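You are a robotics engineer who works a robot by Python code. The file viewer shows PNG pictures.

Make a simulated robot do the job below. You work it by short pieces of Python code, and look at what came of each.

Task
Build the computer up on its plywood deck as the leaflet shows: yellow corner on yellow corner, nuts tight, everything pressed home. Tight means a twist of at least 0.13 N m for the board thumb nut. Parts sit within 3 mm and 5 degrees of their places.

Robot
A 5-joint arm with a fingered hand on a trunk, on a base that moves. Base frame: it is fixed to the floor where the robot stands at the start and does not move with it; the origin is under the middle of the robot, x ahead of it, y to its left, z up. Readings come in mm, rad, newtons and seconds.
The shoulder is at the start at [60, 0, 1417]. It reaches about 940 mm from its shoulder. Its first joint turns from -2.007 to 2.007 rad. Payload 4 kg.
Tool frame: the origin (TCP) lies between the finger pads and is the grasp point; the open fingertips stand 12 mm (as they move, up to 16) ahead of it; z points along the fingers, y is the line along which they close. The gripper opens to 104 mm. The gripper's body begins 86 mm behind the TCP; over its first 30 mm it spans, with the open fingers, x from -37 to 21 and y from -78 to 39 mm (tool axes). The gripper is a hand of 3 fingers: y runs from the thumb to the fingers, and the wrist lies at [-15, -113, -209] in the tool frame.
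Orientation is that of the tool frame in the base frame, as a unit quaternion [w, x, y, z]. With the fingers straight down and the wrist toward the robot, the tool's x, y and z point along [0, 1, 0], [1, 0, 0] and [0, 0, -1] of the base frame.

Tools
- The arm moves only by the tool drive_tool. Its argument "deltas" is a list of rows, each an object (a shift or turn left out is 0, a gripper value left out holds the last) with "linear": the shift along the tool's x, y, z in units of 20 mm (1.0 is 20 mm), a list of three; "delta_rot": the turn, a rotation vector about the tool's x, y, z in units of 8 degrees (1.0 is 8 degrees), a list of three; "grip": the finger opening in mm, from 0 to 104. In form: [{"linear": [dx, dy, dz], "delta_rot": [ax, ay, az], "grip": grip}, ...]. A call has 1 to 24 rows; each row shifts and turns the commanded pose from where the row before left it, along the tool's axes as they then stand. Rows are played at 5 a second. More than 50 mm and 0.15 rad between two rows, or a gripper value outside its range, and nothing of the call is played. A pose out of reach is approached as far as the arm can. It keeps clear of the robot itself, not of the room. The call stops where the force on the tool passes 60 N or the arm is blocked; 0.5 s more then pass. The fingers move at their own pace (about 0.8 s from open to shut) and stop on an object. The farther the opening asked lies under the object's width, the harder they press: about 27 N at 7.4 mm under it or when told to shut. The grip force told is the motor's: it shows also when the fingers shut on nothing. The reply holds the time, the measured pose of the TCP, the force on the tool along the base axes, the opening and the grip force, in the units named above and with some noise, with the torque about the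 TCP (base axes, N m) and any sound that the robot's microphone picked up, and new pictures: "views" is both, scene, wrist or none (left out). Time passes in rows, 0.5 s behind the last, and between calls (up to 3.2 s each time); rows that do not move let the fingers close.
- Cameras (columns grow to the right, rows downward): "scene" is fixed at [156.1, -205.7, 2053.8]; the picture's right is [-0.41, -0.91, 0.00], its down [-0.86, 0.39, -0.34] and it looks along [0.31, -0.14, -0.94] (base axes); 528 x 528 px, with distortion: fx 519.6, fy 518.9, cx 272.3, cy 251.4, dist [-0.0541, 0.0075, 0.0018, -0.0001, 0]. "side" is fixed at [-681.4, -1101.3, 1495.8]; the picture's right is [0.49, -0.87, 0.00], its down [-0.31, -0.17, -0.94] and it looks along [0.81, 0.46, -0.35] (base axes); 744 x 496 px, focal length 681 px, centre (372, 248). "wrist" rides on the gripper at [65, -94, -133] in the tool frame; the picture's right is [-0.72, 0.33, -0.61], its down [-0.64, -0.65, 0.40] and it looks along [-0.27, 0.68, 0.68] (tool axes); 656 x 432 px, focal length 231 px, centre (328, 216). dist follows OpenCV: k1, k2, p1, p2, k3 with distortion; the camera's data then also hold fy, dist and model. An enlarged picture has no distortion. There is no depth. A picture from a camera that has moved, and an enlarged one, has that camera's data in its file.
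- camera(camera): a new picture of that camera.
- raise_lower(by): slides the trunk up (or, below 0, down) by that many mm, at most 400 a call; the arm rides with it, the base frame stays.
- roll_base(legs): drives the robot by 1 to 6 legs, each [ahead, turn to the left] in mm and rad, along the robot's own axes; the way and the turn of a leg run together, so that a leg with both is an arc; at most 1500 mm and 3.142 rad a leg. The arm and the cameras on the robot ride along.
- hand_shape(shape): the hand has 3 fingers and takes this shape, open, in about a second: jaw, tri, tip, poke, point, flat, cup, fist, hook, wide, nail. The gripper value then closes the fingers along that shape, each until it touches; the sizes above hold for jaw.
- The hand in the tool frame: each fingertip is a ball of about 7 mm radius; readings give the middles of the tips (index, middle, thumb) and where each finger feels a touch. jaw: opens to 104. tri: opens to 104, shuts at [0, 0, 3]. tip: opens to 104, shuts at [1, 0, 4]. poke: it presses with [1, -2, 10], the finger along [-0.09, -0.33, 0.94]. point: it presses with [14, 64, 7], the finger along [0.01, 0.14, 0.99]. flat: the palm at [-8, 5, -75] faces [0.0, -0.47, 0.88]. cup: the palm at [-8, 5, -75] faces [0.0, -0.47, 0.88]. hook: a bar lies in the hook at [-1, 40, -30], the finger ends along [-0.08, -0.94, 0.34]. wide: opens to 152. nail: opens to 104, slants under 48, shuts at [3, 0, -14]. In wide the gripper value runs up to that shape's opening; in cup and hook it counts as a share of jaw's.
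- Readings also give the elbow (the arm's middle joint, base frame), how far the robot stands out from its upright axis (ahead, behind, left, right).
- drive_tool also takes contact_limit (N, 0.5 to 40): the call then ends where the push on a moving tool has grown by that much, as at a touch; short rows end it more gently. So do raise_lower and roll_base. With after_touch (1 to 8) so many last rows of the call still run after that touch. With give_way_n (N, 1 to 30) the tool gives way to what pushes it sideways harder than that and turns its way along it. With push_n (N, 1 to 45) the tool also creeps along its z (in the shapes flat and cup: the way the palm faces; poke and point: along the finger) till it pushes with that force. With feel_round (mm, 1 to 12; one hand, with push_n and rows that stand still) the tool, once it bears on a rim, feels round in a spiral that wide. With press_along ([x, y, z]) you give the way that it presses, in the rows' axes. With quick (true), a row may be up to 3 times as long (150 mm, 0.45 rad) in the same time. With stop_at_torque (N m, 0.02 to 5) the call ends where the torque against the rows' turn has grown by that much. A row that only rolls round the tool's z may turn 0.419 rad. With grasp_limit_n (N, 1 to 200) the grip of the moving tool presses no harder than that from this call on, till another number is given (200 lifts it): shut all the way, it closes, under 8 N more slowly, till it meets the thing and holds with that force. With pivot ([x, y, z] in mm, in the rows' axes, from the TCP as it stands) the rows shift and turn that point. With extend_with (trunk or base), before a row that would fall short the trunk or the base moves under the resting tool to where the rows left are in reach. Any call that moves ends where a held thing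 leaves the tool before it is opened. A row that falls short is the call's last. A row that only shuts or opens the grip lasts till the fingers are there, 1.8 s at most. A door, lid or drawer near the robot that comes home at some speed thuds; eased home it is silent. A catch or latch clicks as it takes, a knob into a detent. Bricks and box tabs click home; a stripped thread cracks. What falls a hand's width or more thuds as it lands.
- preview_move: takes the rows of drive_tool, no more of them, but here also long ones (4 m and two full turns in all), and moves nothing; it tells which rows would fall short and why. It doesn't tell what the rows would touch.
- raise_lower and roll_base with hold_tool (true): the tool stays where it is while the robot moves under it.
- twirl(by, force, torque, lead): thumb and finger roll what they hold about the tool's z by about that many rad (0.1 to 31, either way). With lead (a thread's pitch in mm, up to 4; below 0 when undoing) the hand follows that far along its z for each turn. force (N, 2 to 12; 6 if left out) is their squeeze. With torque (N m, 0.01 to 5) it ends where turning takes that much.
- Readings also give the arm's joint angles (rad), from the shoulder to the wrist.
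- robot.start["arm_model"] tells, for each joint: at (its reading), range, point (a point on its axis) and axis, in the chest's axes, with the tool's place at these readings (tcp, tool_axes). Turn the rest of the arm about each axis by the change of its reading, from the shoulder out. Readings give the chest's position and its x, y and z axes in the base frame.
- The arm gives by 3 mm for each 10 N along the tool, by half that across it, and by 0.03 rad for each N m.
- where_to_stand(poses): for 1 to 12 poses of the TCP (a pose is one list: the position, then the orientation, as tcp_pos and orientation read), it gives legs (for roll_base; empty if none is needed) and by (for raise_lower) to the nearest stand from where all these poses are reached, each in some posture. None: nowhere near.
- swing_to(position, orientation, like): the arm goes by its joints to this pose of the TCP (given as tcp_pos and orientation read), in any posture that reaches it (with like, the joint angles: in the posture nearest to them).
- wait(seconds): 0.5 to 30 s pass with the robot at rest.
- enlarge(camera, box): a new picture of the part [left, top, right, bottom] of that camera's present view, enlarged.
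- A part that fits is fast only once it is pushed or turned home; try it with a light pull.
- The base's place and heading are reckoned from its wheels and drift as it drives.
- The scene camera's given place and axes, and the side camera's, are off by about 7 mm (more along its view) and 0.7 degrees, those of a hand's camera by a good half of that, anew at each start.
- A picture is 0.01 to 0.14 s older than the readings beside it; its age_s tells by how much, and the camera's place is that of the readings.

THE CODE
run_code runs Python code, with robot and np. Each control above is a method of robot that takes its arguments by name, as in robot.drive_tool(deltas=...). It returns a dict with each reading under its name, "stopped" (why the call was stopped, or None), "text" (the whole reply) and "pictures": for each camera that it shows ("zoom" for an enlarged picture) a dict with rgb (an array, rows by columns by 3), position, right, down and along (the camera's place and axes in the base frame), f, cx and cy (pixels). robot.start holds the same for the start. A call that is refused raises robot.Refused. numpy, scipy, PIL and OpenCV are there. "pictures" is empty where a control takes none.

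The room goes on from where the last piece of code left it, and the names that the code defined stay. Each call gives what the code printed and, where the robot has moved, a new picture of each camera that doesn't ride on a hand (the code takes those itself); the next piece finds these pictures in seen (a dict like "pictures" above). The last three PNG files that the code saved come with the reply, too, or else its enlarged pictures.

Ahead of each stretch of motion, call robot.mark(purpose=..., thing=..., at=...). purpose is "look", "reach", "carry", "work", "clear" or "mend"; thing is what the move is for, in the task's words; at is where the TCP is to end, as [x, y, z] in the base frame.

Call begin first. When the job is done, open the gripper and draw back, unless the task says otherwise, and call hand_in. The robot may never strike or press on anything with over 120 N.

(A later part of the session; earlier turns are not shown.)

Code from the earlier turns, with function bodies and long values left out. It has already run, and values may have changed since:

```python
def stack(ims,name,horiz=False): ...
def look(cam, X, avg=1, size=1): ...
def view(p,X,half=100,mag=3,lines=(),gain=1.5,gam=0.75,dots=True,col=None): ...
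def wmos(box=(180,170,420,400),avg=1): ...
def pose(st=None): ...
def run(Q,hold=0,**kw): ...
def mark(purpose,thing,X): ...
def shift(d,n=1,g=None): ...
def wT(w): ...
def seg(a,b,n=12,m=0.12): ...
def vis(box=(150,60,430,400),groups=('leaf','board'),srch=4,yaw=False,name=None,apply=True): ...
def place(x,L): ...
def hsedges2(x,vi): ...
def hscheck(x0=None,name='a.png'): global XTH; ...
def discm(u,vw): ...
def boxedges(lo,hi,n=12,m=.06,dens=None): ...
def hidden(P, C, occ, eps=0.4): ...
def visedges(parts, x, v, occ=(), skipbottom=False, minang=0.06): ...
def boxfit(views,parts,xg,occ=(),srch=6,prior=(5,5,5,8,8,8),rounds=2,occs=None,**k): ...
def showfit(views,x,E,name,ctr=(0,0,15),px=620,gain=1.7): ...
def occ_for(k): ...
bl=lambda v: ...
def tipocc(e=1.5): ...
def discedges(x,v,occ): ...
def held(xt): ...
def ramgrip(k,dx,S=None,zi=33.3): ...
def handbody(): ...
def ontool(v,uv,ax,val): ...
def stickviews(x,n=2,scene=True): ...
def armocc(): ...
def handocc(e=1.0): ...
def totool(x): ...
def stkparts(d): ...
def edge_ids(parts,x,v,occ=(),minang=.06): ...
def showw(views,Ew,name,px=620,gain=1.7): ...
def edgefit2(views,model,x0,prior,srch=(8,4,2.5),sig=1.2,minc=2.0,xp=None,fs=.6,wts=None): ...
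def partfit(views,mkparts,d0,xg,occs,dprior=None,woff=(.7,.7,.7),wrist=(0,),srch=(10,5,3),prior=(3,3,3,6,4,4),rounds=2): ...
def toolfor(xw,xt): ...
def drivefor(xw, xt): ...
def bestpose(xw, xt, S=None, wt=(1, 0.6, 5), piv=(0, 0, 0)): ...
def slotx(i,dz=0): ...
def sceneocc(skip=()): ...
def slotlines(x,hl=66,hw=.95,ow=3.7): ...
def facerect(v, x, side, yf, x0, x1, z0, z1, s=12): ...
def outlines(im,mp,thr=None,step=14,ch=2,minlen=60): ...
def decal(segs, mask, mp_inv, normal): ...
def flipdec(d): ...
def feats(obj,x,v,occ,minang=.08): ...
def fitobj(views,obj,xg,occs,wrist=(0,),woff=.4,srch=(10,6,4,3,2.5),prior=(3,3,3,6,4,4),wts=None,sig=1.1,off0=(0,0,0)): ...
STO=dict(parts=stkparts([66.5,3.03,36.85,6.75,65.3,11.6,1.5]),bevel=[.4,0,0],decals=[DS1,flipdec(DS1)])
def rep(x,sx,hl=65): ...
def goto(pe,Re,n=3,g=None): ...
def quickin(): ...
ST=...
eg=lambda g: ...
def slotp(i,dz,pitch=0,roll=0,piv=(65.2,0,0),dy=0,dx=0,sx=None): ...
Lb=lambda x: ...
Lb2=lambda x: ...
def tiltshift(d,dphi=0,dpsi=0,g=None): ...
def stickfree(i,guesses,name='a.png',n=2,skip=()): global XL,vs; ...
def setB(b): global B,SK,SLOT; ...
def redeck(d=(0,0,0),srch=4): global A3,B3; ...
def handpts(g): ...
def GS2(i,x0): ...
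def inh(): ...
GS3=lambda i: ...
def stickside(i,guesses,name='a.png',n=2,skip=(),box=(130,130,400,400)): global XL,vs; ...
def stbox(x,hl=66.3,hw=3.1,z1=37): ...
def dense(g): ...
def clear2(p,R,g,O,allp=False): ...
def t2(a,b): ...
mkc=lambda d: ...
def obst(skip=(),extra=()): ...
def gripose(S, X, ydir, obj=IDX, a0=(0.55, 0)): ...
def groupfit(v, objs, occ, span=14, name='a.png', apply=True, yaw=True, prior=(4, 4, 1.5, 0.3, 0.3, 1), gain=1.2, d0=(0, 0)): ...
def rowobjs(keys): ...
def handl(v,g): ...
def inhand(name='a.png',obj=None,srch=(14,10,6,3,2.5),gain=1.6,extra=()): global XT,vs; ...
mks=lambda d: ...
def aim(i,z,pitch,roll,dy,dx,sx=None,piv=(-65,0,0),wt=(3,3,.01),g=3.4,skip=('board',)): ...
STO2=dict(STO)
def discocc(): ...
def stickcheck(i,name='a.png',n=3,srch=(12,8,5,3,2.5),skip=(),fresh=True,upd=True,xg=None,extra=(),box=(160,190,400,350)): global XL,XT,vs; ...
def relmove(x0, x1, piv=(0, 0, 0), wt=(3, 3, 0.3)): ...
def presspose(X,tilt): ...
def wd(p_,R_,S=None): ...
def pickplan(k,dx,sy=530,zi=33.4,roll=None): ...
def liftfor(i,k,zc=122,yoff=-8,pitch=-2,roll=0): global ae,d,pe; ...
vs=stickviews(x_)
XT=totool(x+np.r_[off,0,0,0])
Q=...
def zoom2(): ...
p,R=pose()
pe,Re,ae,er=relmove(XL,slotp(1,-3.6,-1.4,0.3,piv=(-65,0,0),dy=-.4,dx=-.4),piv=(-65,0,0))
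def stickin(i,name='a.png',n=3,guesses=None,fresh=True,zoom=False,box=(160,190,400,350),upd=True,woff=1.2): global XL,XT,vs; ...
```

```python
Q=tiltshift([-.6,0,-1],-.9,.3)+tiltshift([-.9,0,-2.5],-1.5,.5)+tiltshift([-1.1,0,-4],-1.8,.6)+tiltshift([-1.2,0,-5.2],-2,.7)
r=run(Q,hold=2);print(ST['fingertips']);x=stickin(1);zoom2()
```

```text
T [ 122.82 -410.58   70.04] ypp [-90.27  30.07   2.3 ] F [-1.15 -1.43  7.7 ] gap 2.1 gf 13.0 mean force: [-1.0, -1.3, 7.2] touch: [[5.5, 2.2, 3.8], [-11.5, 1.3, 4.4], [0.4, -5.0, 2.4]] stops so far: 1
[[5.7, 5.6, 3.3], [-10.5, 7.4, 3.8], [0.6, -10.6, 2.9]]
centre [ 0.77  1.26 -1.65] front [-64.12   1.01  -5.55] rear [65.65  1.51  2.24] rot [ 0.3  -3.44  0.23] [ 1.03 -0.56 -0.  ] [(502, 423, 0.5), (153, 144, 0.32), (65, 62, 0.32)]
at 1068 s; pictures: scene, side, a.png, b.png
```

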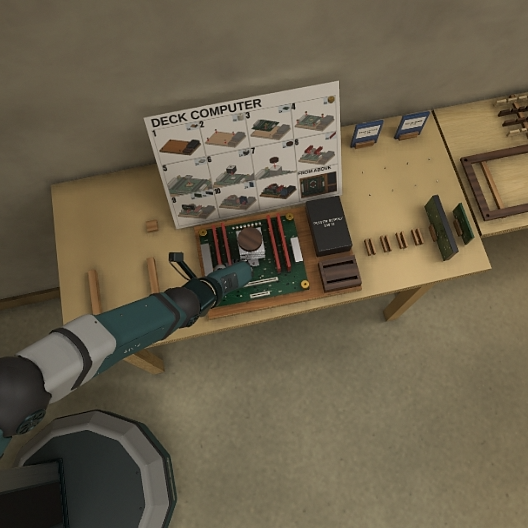

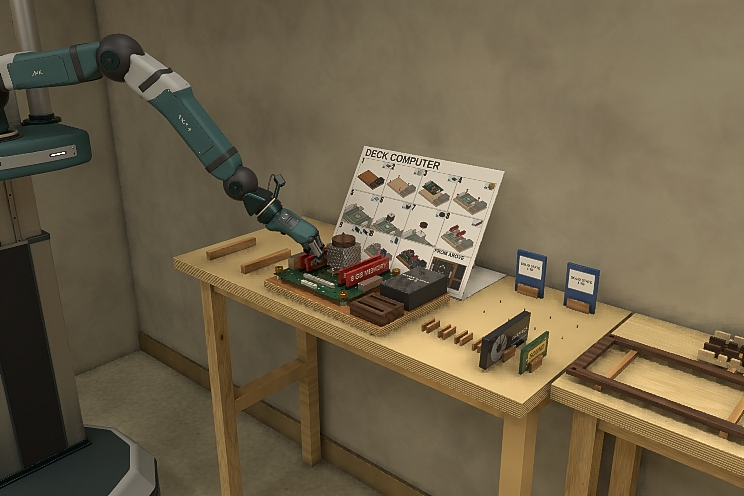

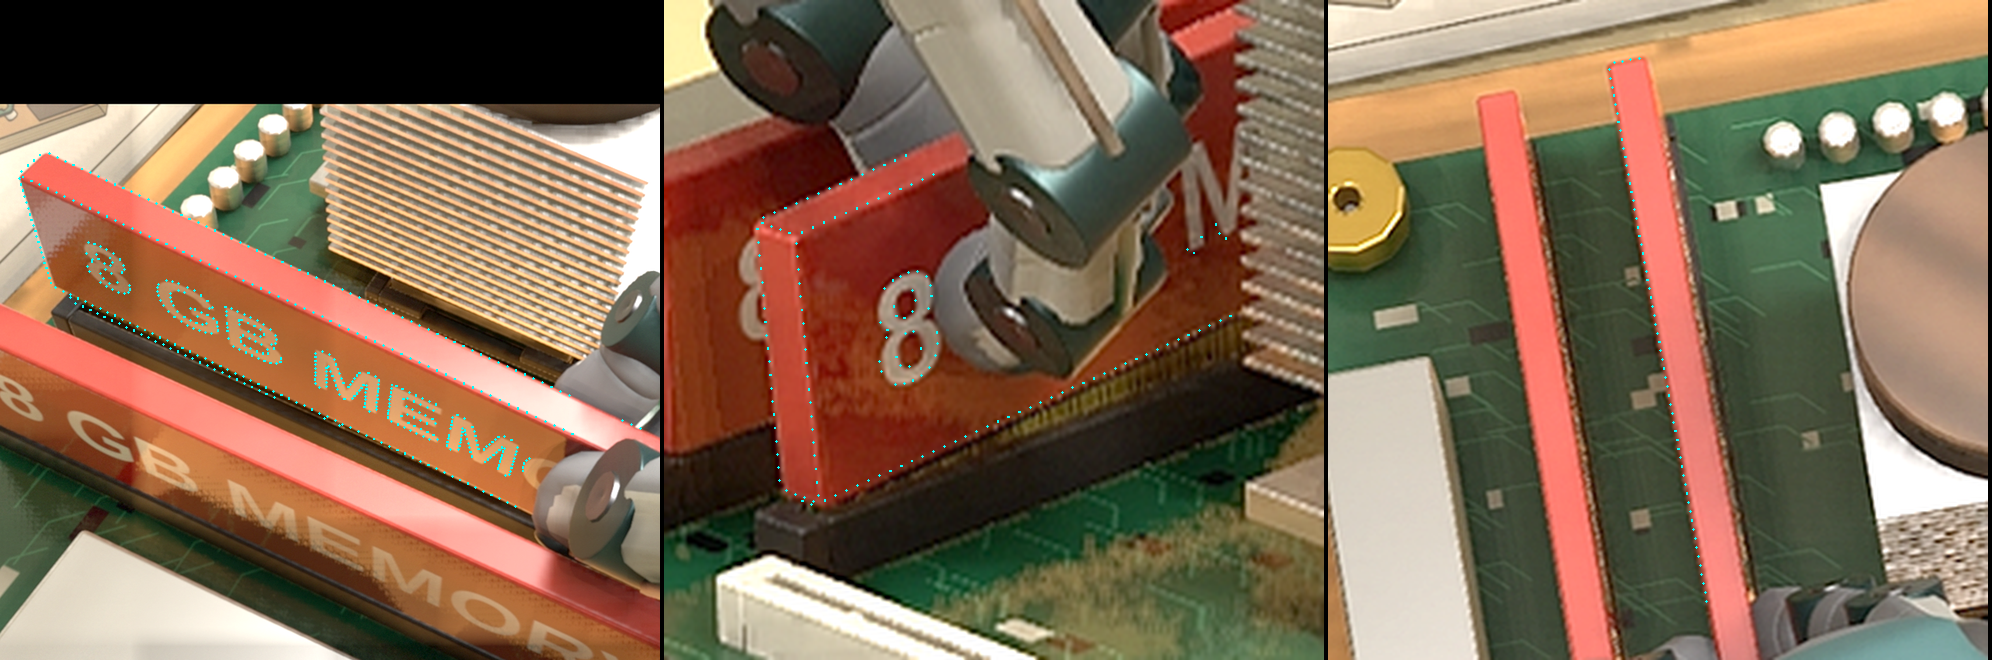

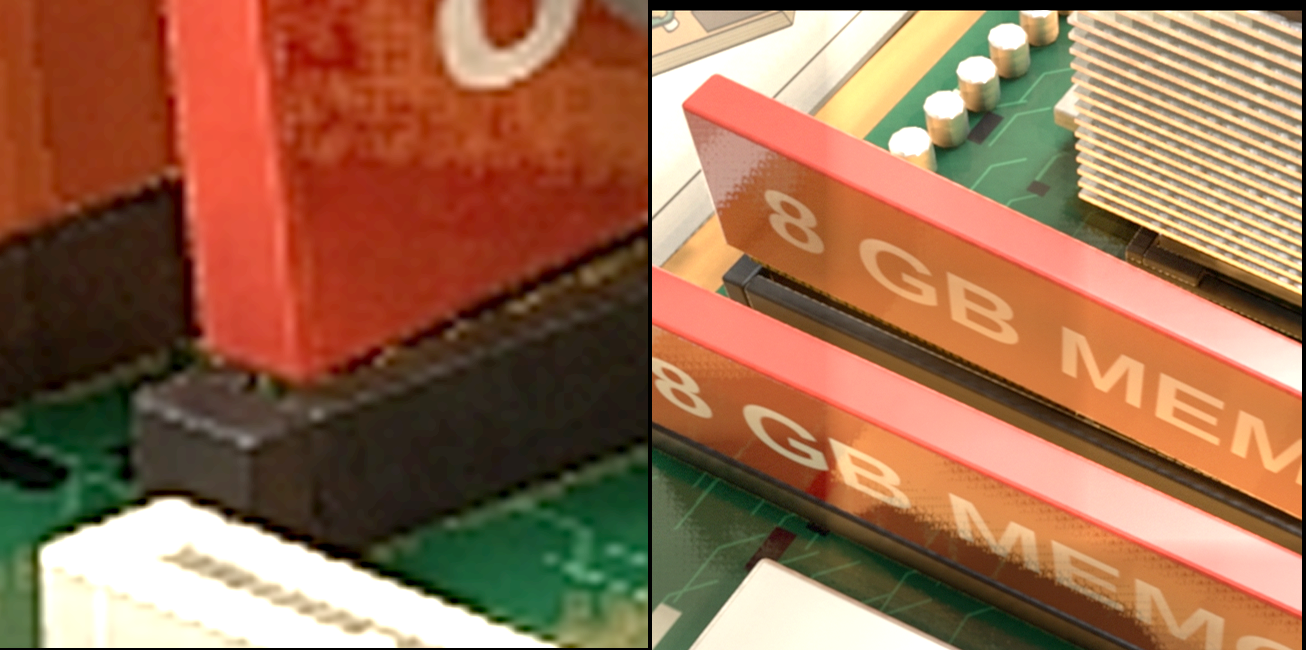

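```python
q=vis((100,0,560,432),srch=6,yaw=False)
sx=slotx(1);w=wT(wmos((170,215,330,310),3));vs=[w,look('side',place(sx,[-40,0,10]),6),look('scene',place(sx,[0,0,17]),6)]
x=stickin(1,fresh=False,woff=.3,guesses=[XL,XL+[-.6,-.8,.5,0,0,0]])
L=[place(sx,seg([u_,-3.5,0],[u_,3.5,0],6,0)) for u_ in (66,10.7,12.7)]+[place(XL,seg([u_,.7,0],[u_,.7,6.7],6,0)) for u_ in (65.2,10.1,13.1)]
stack([view(w,place(sx,[u_,0,2]),60,5,L if k else (),gain=4.5,gam=.7) for u_,k in ((62,0),(11.6,0),(11.6,1))],'b.png',True)
stack([view(vs[2],place(sx,[u_,0,10]),50,6,gain=3) for u_ in (60,11.6)],'c.png',True)
```

```text
n 112 inl 110 med px 0.46 sd [0.21 0.08 0.12] [0.02 0.05 0.02]
moved [-1.28  0.27  1.02] [-0.21 -0.17 -0.03] S [-324.44  169.45  443.05]
centre [ 0.7   1.15 -1.12] front [-64.15   0.69  -5.48] rear [65.56  1.61  3.25] rot [ 0.31 -3.85  0.42] [ 0.04 -0.32  0.22] [(466, 404, 0.5), (150, 144, 0.48), (65, 63, 0.32)]
at 1068 s; pictures: a.png, b.png, c.png
```

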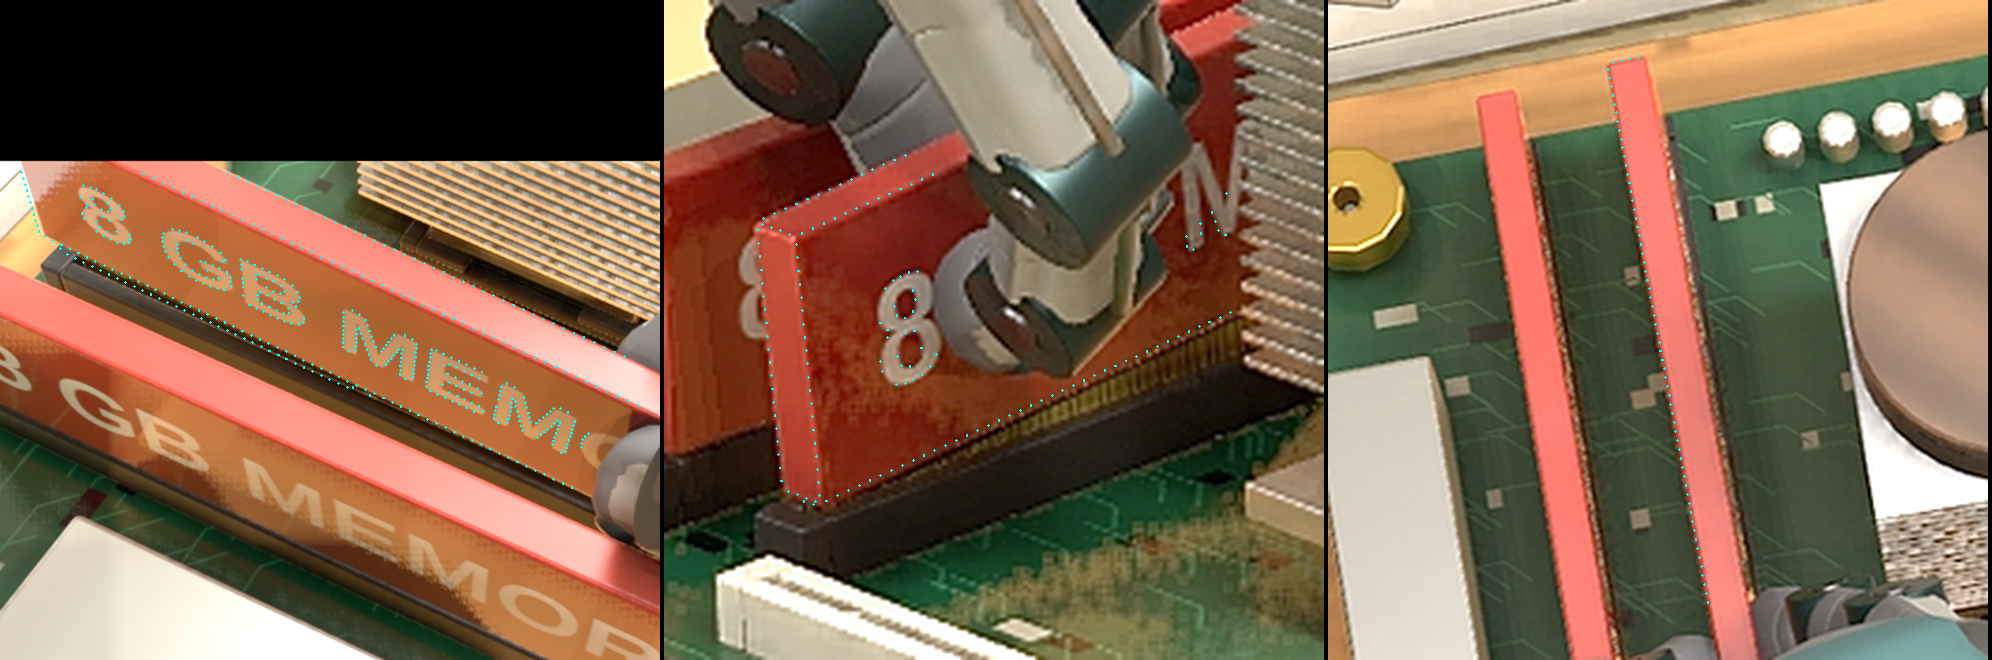

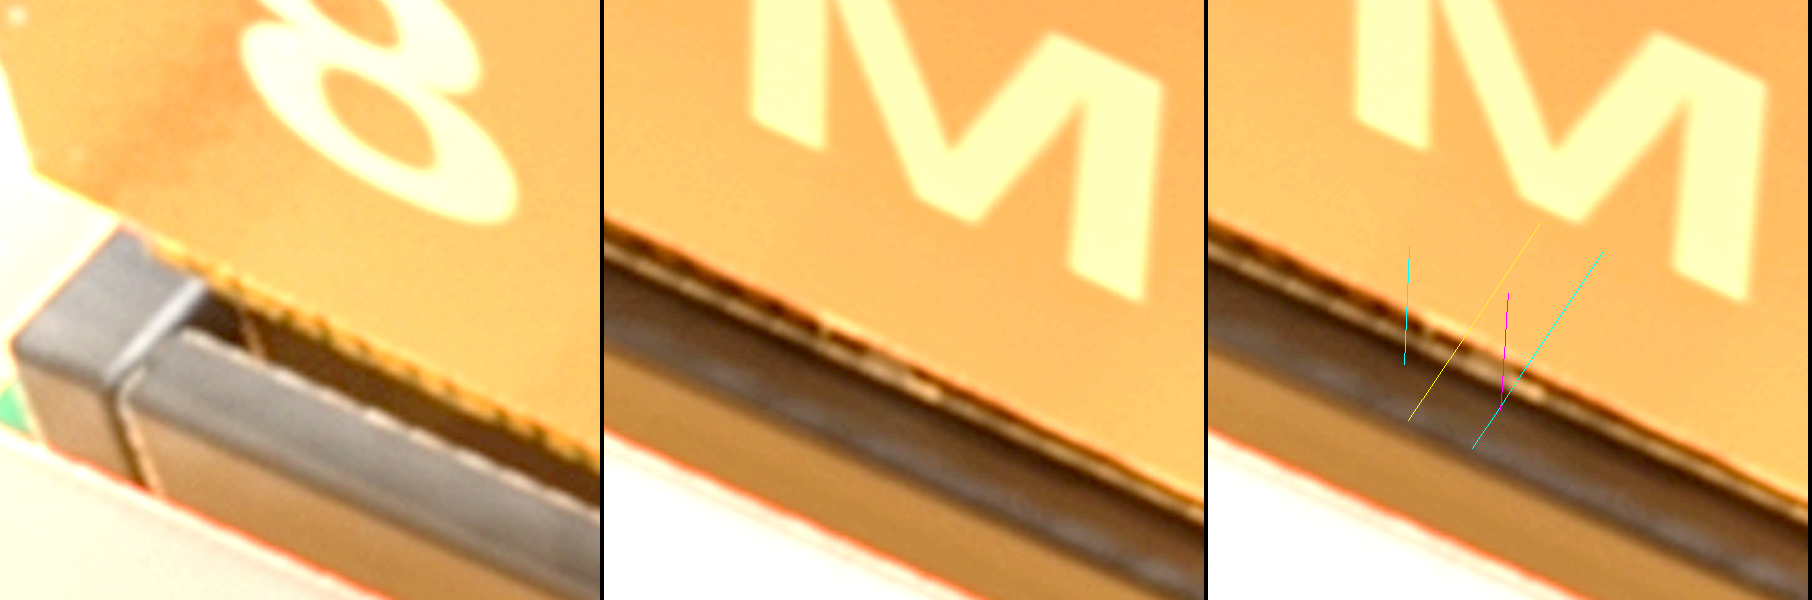

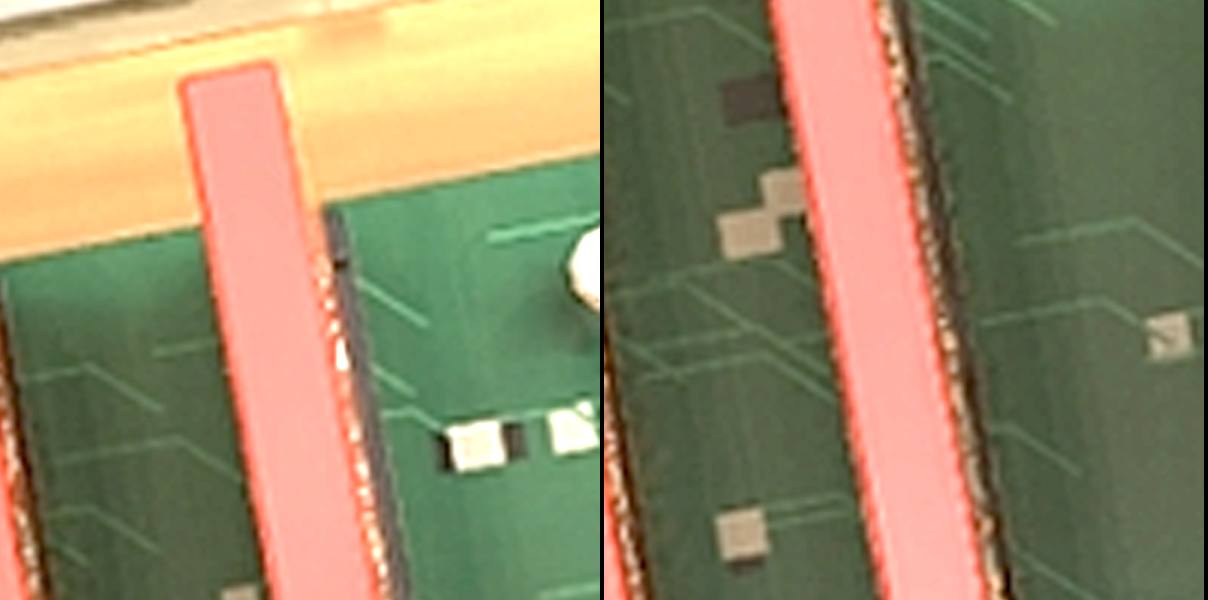

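```python
mark('mend','RAM stick',pose()[0]+[0,0,4])
Q=shift([0,-.3,3])+shift([-.2,-.6,6])+shift([-.4,-.8,8.4])
r=run(Q,hold=2);print(ST['fingertips']);q=vis((100,0,560,432),srch=6,yaw=False);x=stickin(1,woff=.5);zoom2()
```

```text
T [ 120.6  -411.28   79.83] ypp [-90.29  29.97   2.3 ] F [ 0.81 -0.01 -1.2 ] gap 1.6 gf 12.9 mean force: [1.13, -0.51, -1.46] touch: [[4.7, 1.9, 3.3], [-11.1, 1.8, 3.7], [0.9, -4.8, 2.8]] stops so far: 1
[[5.7, 5.6, 3.3], [-10.5, 7.4, 3.8], [0.6, -10.6, 2.9]]
n 115 inl 113 med px 0.48 sd [0.21 0.08 0.12] [0.02 0.05 0.02]
moved [ 0.12  0.28 -3.59] [-0.12 -0.09 -0.01] S [-323.22  168.14  441.66]
centre [-2.4   1.01  0.87] front [-67.39  -0.1    1.07] rear [62.59  2.12  0.66] rot [1.45 0.19 0.98] [ 0.43  0.3  -0.02] [(523, 419, 0.34), (211, 198, 0.31), (60, 60, 0.49)]
at 1069 s; pictures: scene, side, a.png, b.png
```

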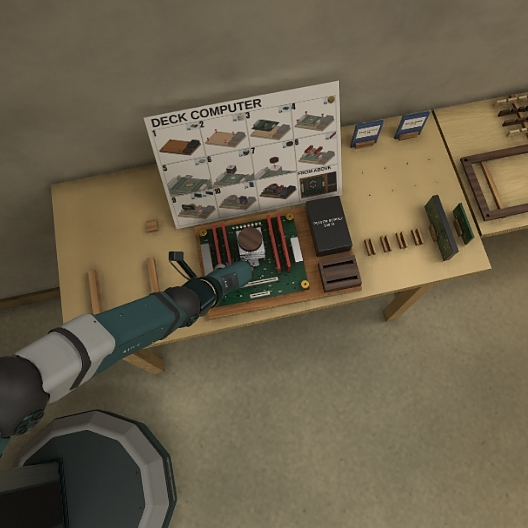

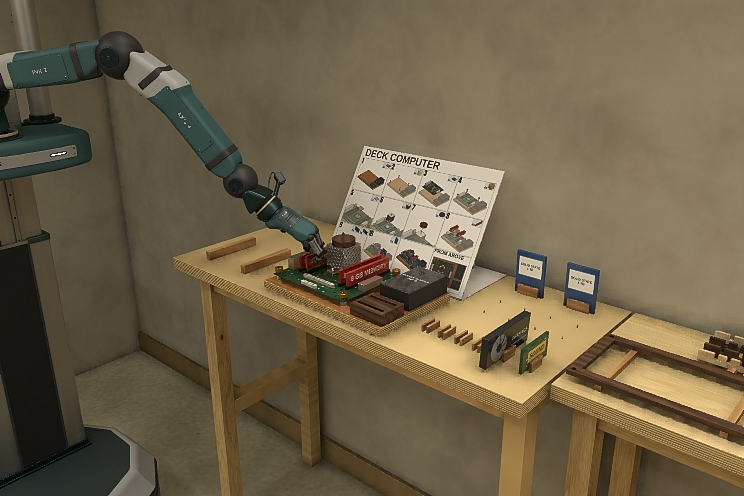

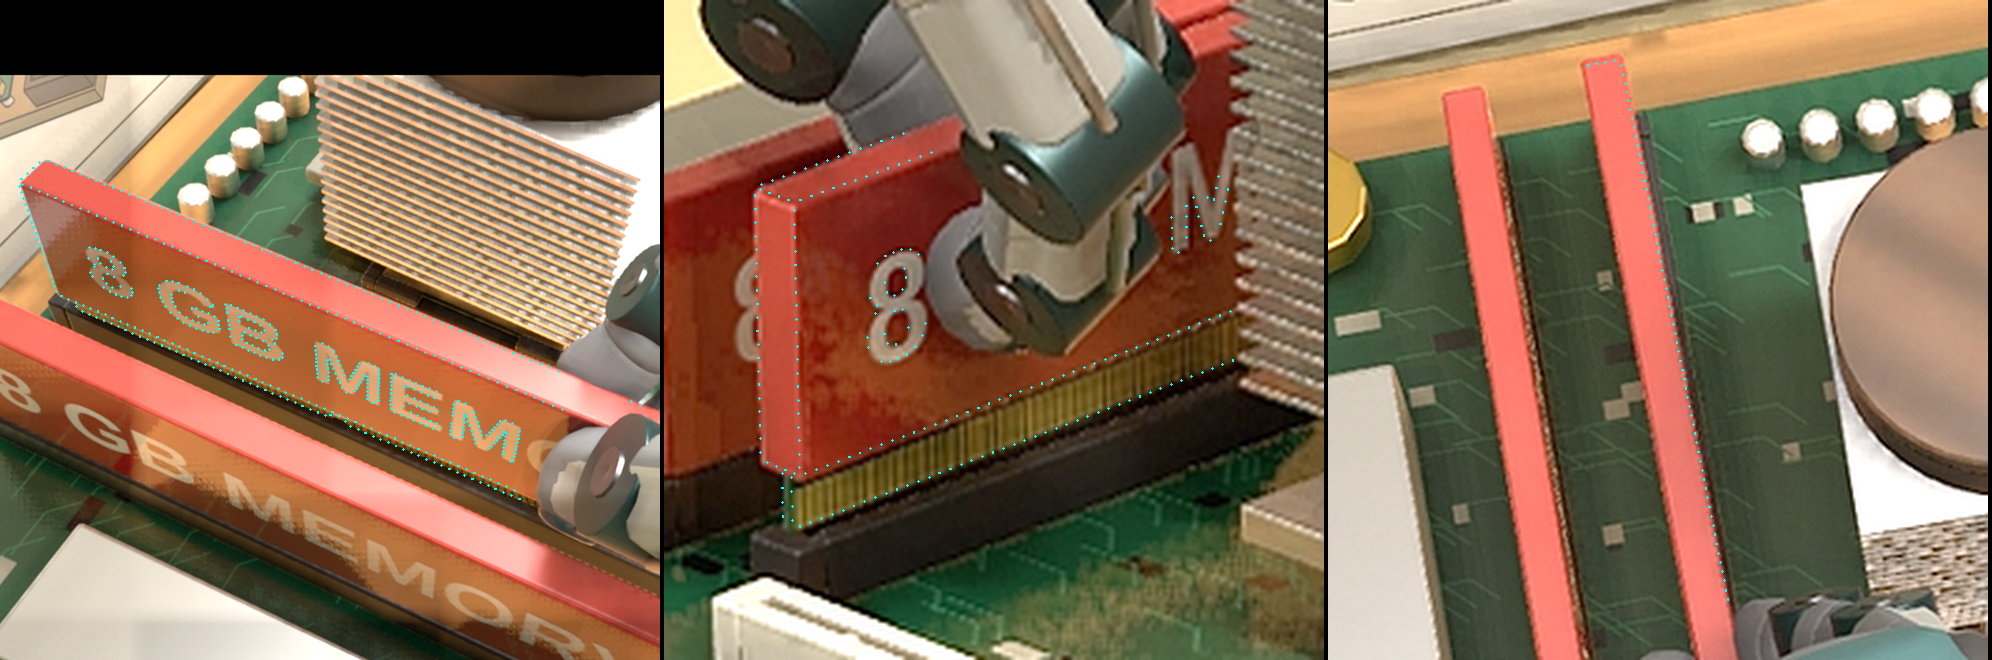

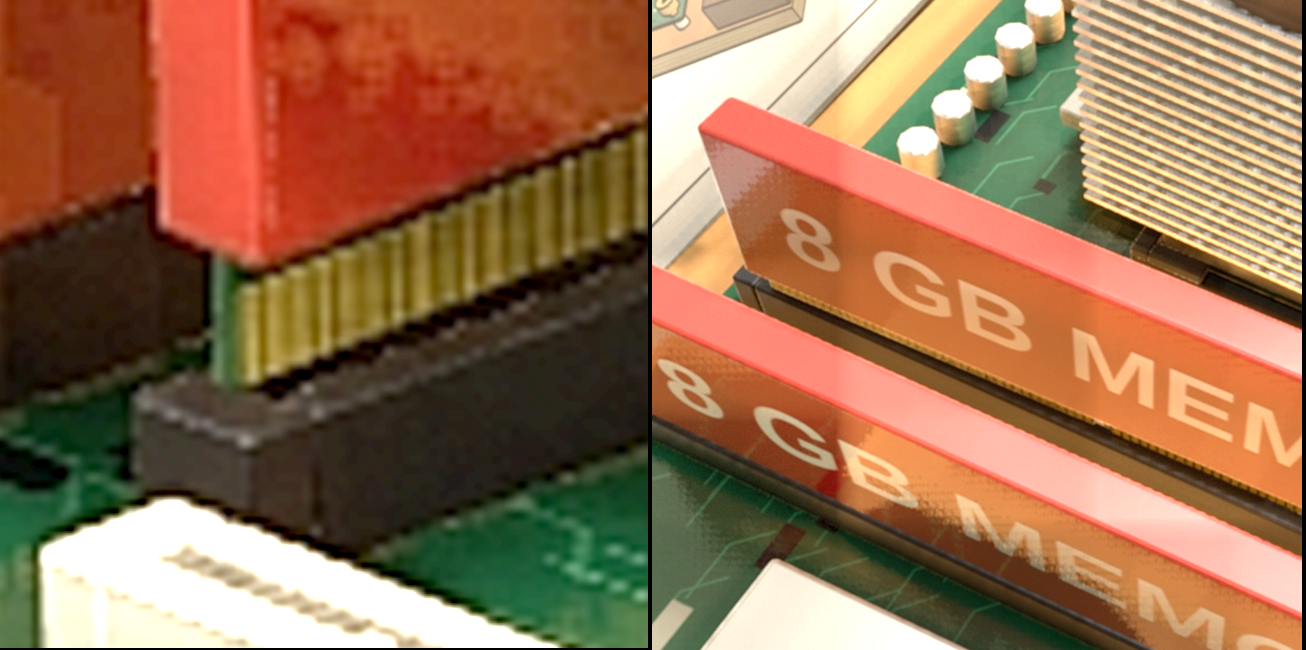

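```python
p,R=pose()
pe,Re,ae,er=relmove(XL,slotp(1,1.8,-2.3,1.0,piv=(-65,0,0),dy=-.9,dx=.6),piv=(-65,0,0));print(pe-p,np.degrees(ae),er,clear2(pe-[0,0,4],Re,2,obst(('board',)),True))
r=run(goto(pe,Re,2),hold=2);print(ST['fingertips']);q=vis((100,0,560,432),srch=6,yaw=False)
x=stickin(1,woff=.4,guesses=[held(XT),slotp(1,1.8,-2.3,1.0,piv=(-65,0,0),dy=-.9,dx=.3)]);zoom2()
```

```text
[ 1.45 -1.38  1.94] [32.44  1.86] [-0.    0.01 -0.63] [('hs', (1.3, 2)), ('s1', (5.1, 41)), ('disc', (13.1, 2))]
T [ 121.59 -411.47   77.15] ypp [-91.83  32.33   1.8 ] F [ 0.29  0.13 -0.1 ] gap 1.4 gf 13.2 mean force: [-0.03, 0.19, -0.03] touch: [[4.5, 2.6, 4.5], [-11.1, 2.1, 4.5], [-0.6, -4.8, 2.9]] stops so far: 1
[[5.7, 5.6, 3.3], [-10.5, 7.4, 3.8], [0.6, -10.6, 2.9]]
n 122 inl 120 med px 0.51 sd [0.19 0.08 0.12] [0.02 0.04 0.02]
moved [ 0.3  -0.45  0.18] [-0.17 -0.12 -0.  ] S [-322.96  167.78  441.84]
centre [-0.05 -0.62  2.82] front [-65.02   0.14   1.28] rear [64.93 -1.37  4.36] rot [ 1.4  -1.37 -0.65] [ 0.23 -0.06  0.19] [(615, 473, 0.46), (215, 198, 0.3), (96, 91, 0.52)]
at 1070 s; pictures: scene, side, a.png, b.png
```

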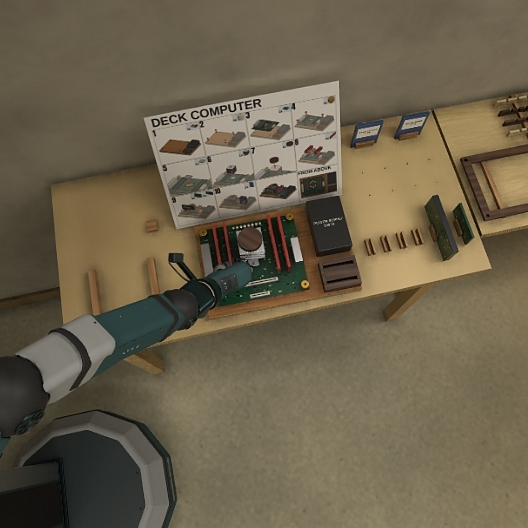

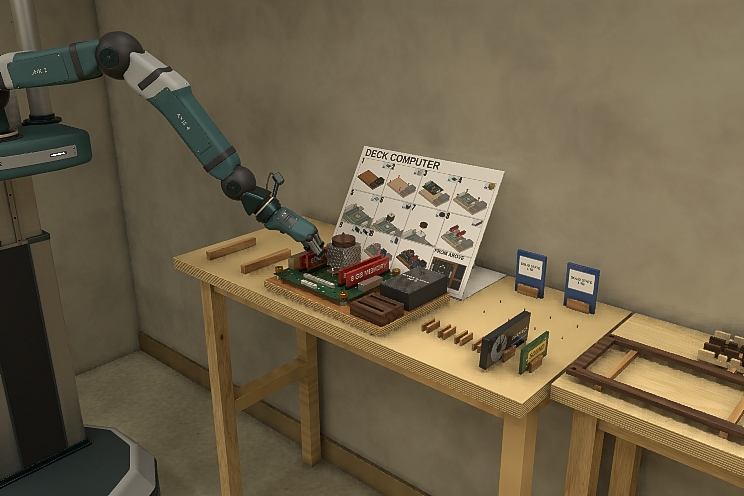

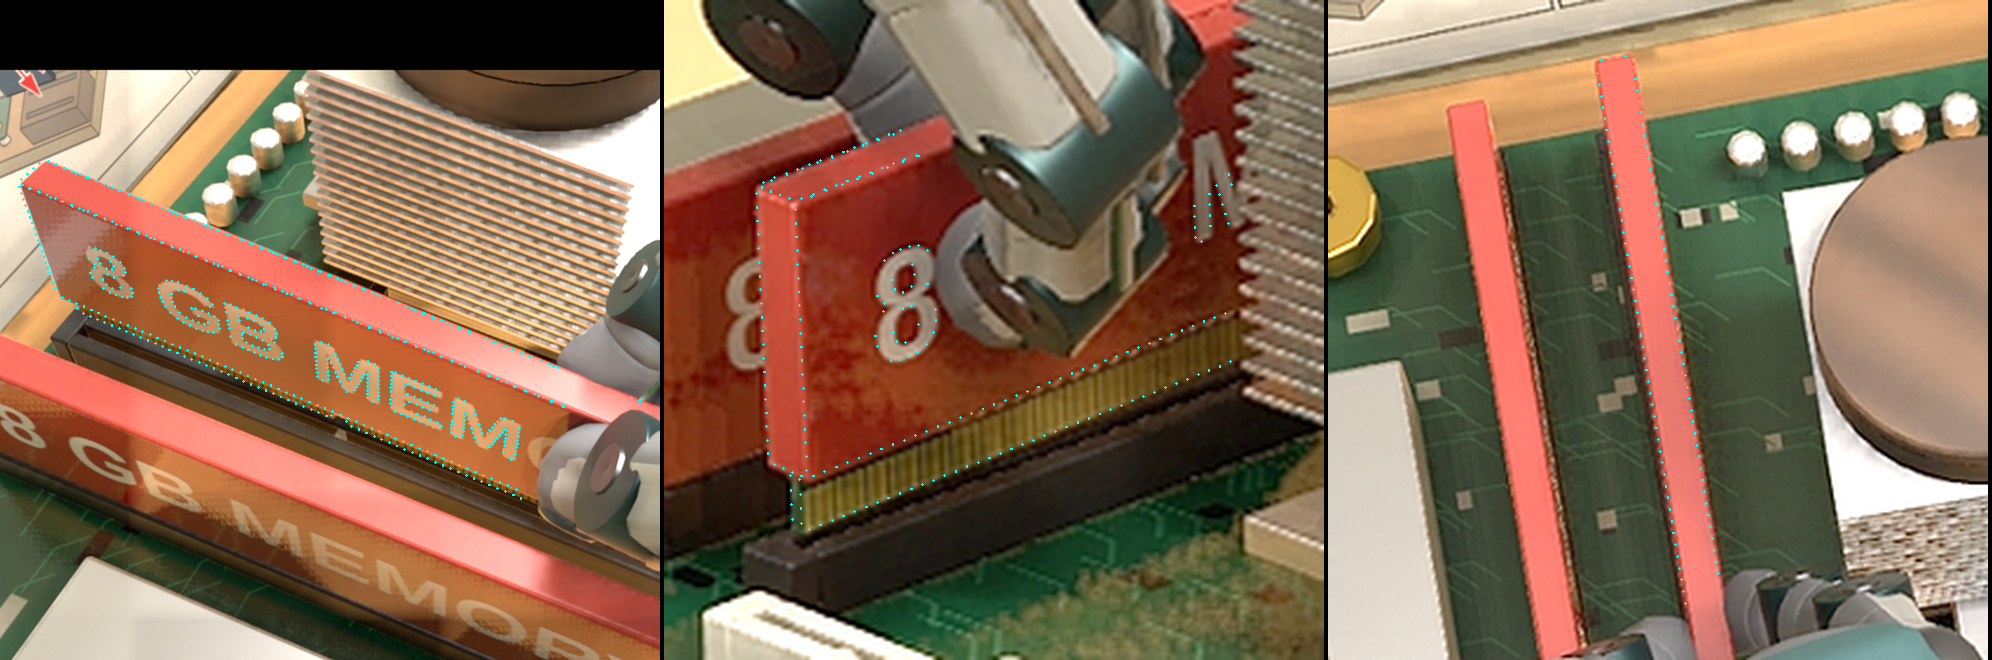

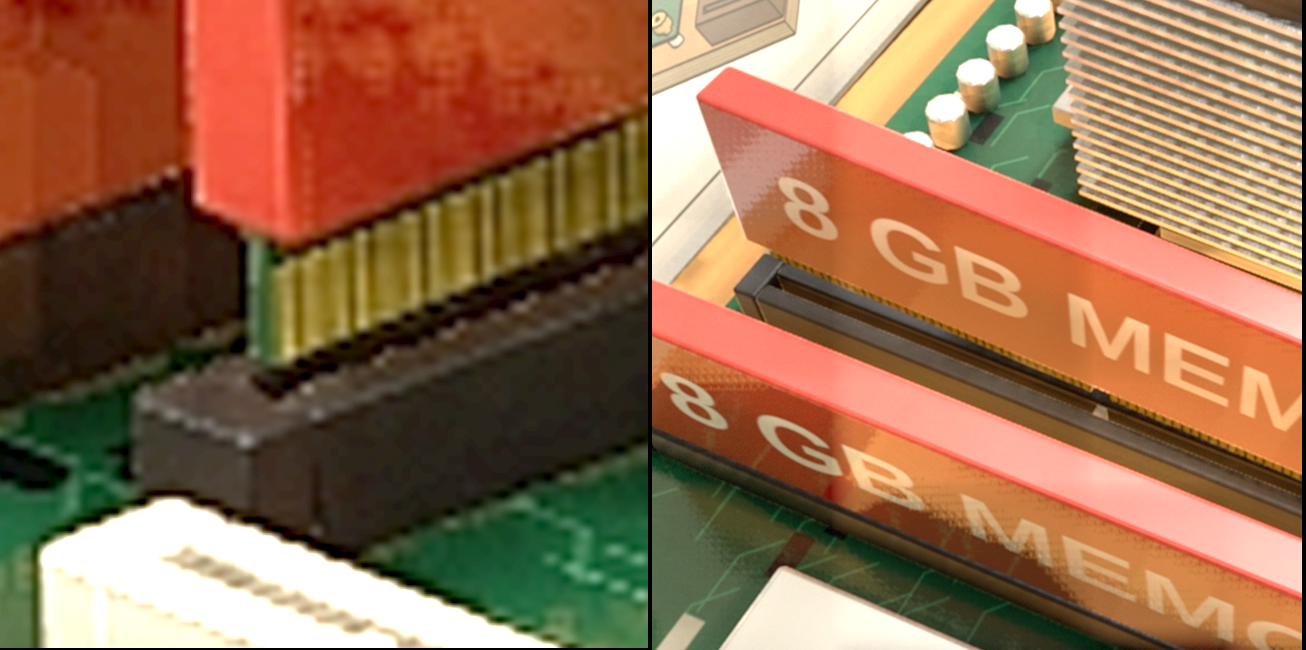

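```python
mark('carry','RAM stick',pose()[0]-[0,0,3])
Q=shift([0,-.4,-2.5])+shift([0,.1,-2.7])+shift([0,.6,-2.7])+shift([0,1.1,-2.7])+shift([-.7,1.0,-2.7])
r=run(Q,hold=2);print(ST['fingertips']);q=vis((100,0,560,432),srch=6,yaw=False)
x=stickin(1,woff=.4,guesses=[held(XT)]+[slotp(1,dz,pit,0,piv=(-65,0,0),dy=0,dx=-.2) for dz,pit in ((0,-1),(-1,-1.8))]);zoom2()
```

```text
T [ 121.49 -411.35   74.73] ypp [-91.83  32.33   1.8 ] F [-0.58 -1.17  0.2 ] gap 1.9 gf 13.7 mean force: [0.15, -0.15, 0.94] touch: [[4.8, 1.0, 4.8], [-10.4, 2.0, 3.8], [-0.3, -4.8, 3.2]] stops so far: 1
[[5.7, 5.6, 3.3], [-10.5, 7.4, 3.8], [0.6, -10.6, 2.9]]
n 119 inl 117 med px 0.52 sd [0.2  0.08 0.12] [0.02 0.04 0.02]
moved [0.03 0.15 0.35] [-0.19 -0.14 -0.02] S [-323.03  168.02  442.2 ]
centre [0.23 0.51 1.73] front [-64.68   0.18  -1.77] rear [65.13  0.83  5.22] rot [ 1.81 -3.08  0.34] [0.24 0.   0.19] [(611, 452, 0.46), (195, 189, 0.31), (152, 131, 0.31)]
at 1072 s; pictures: scene, side, a.png, b.png
```

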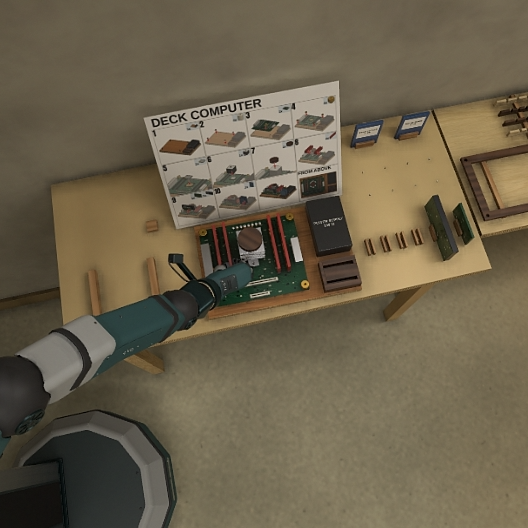

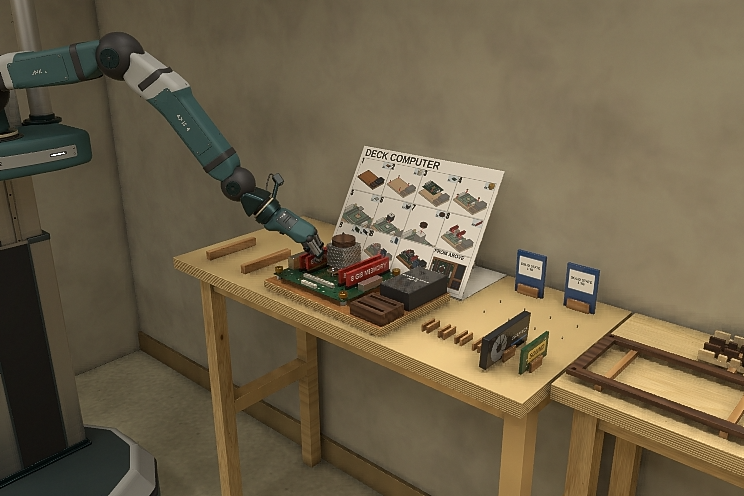

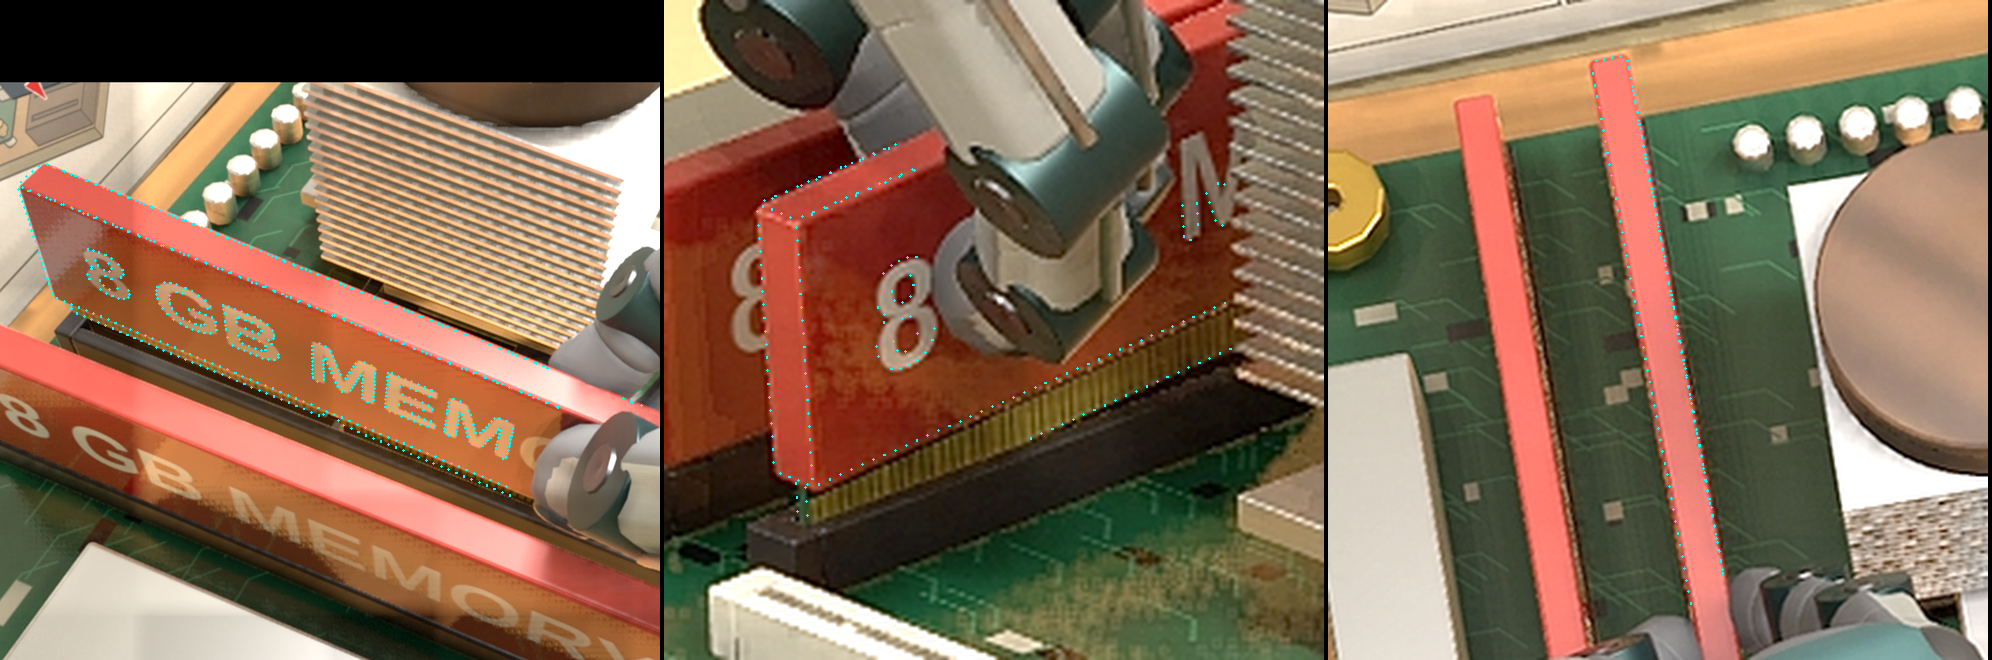

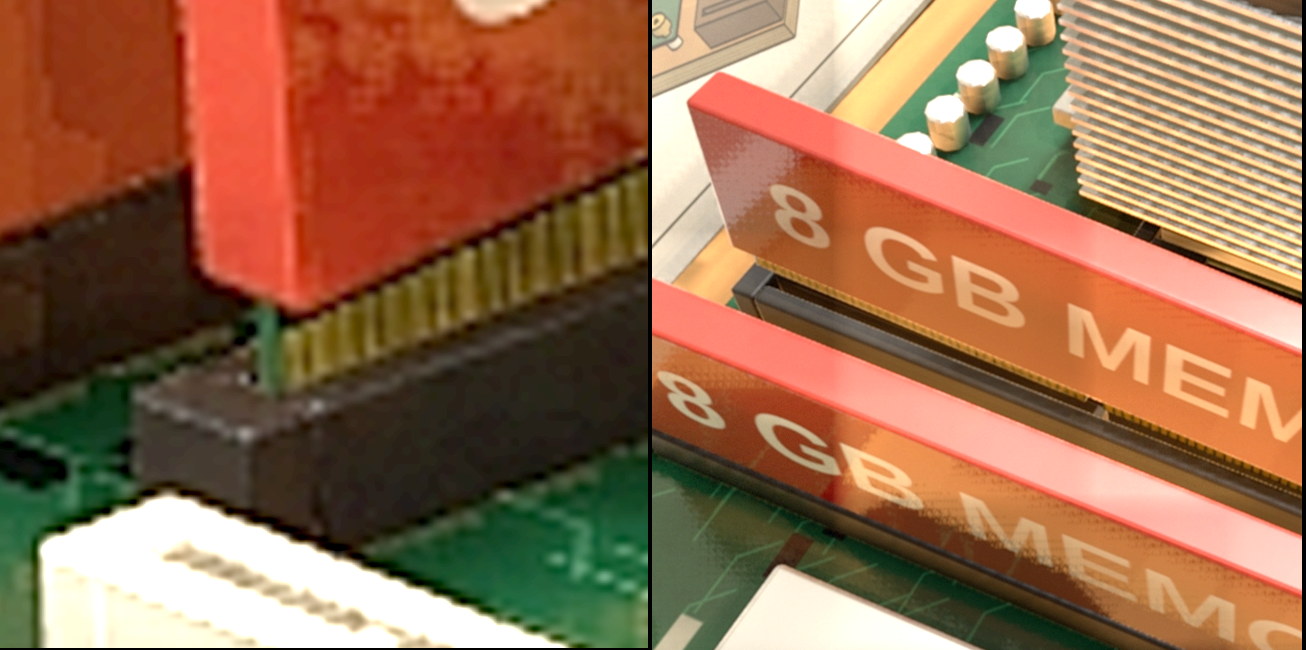

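```python
mark('work','RAM stick',pose()[0]-[0,0,5])
Q=tiltshift([-.8,0,0],-1,0)+tiltshift([-1.2,-.1,-1.3],-2,.2)+tiltshift([-1.5,-.2,-2.8],-3,.4)+tiltshift([-1.8,-.3,-4.3],-3.7,.6)+tiltshift([-2,-.4,-5.8],-4.2,.8)
r=run(Q,hold=2);print(ST['fingertips']);q=vis((100,0,560,432),srch=8,yaw=False);x=stickin(1,woff=.4);zoom2()
```

```text
T [ 120.03 -413.25   71.46] ypp [-89.11  28.37   2.32] F [ 2.58 -0.63  7.  ] gap 2.0 gf 13.5 mean force: [1.9, -0.34, 6.64] touch: [[5.5, 2.7, 4.0], [-10.6, 2.7, 3.5], [0.6, -4.4, 3.4]] stops so far: 1
[[5.7, 5.6, 3.3], [-10.5, 7.4, 3.8], [0.6, -10.6, 2.9]]
n 111 inl 109 med px 0.5 sd [0.23 0.09 0.13] [0.02 0.05 0.02]
moved [0.17 1.13 0.77] [-0.11 -0.12  0.02] S [-322.94  169.41  442.17]
centre [-0.14  0.27  0.31] front [-64.96   0.27  -4.53] rear [64.68  0.27  5.16] rot [ 3.34 -4.27  0.13] [ 0.16 -0.07  0.17] [(532, 419, 0.38), (158, 145, 0.41), (66, 64, 0.22)]
at 1073 s; pictures: scene, side, a.png, b.png
```

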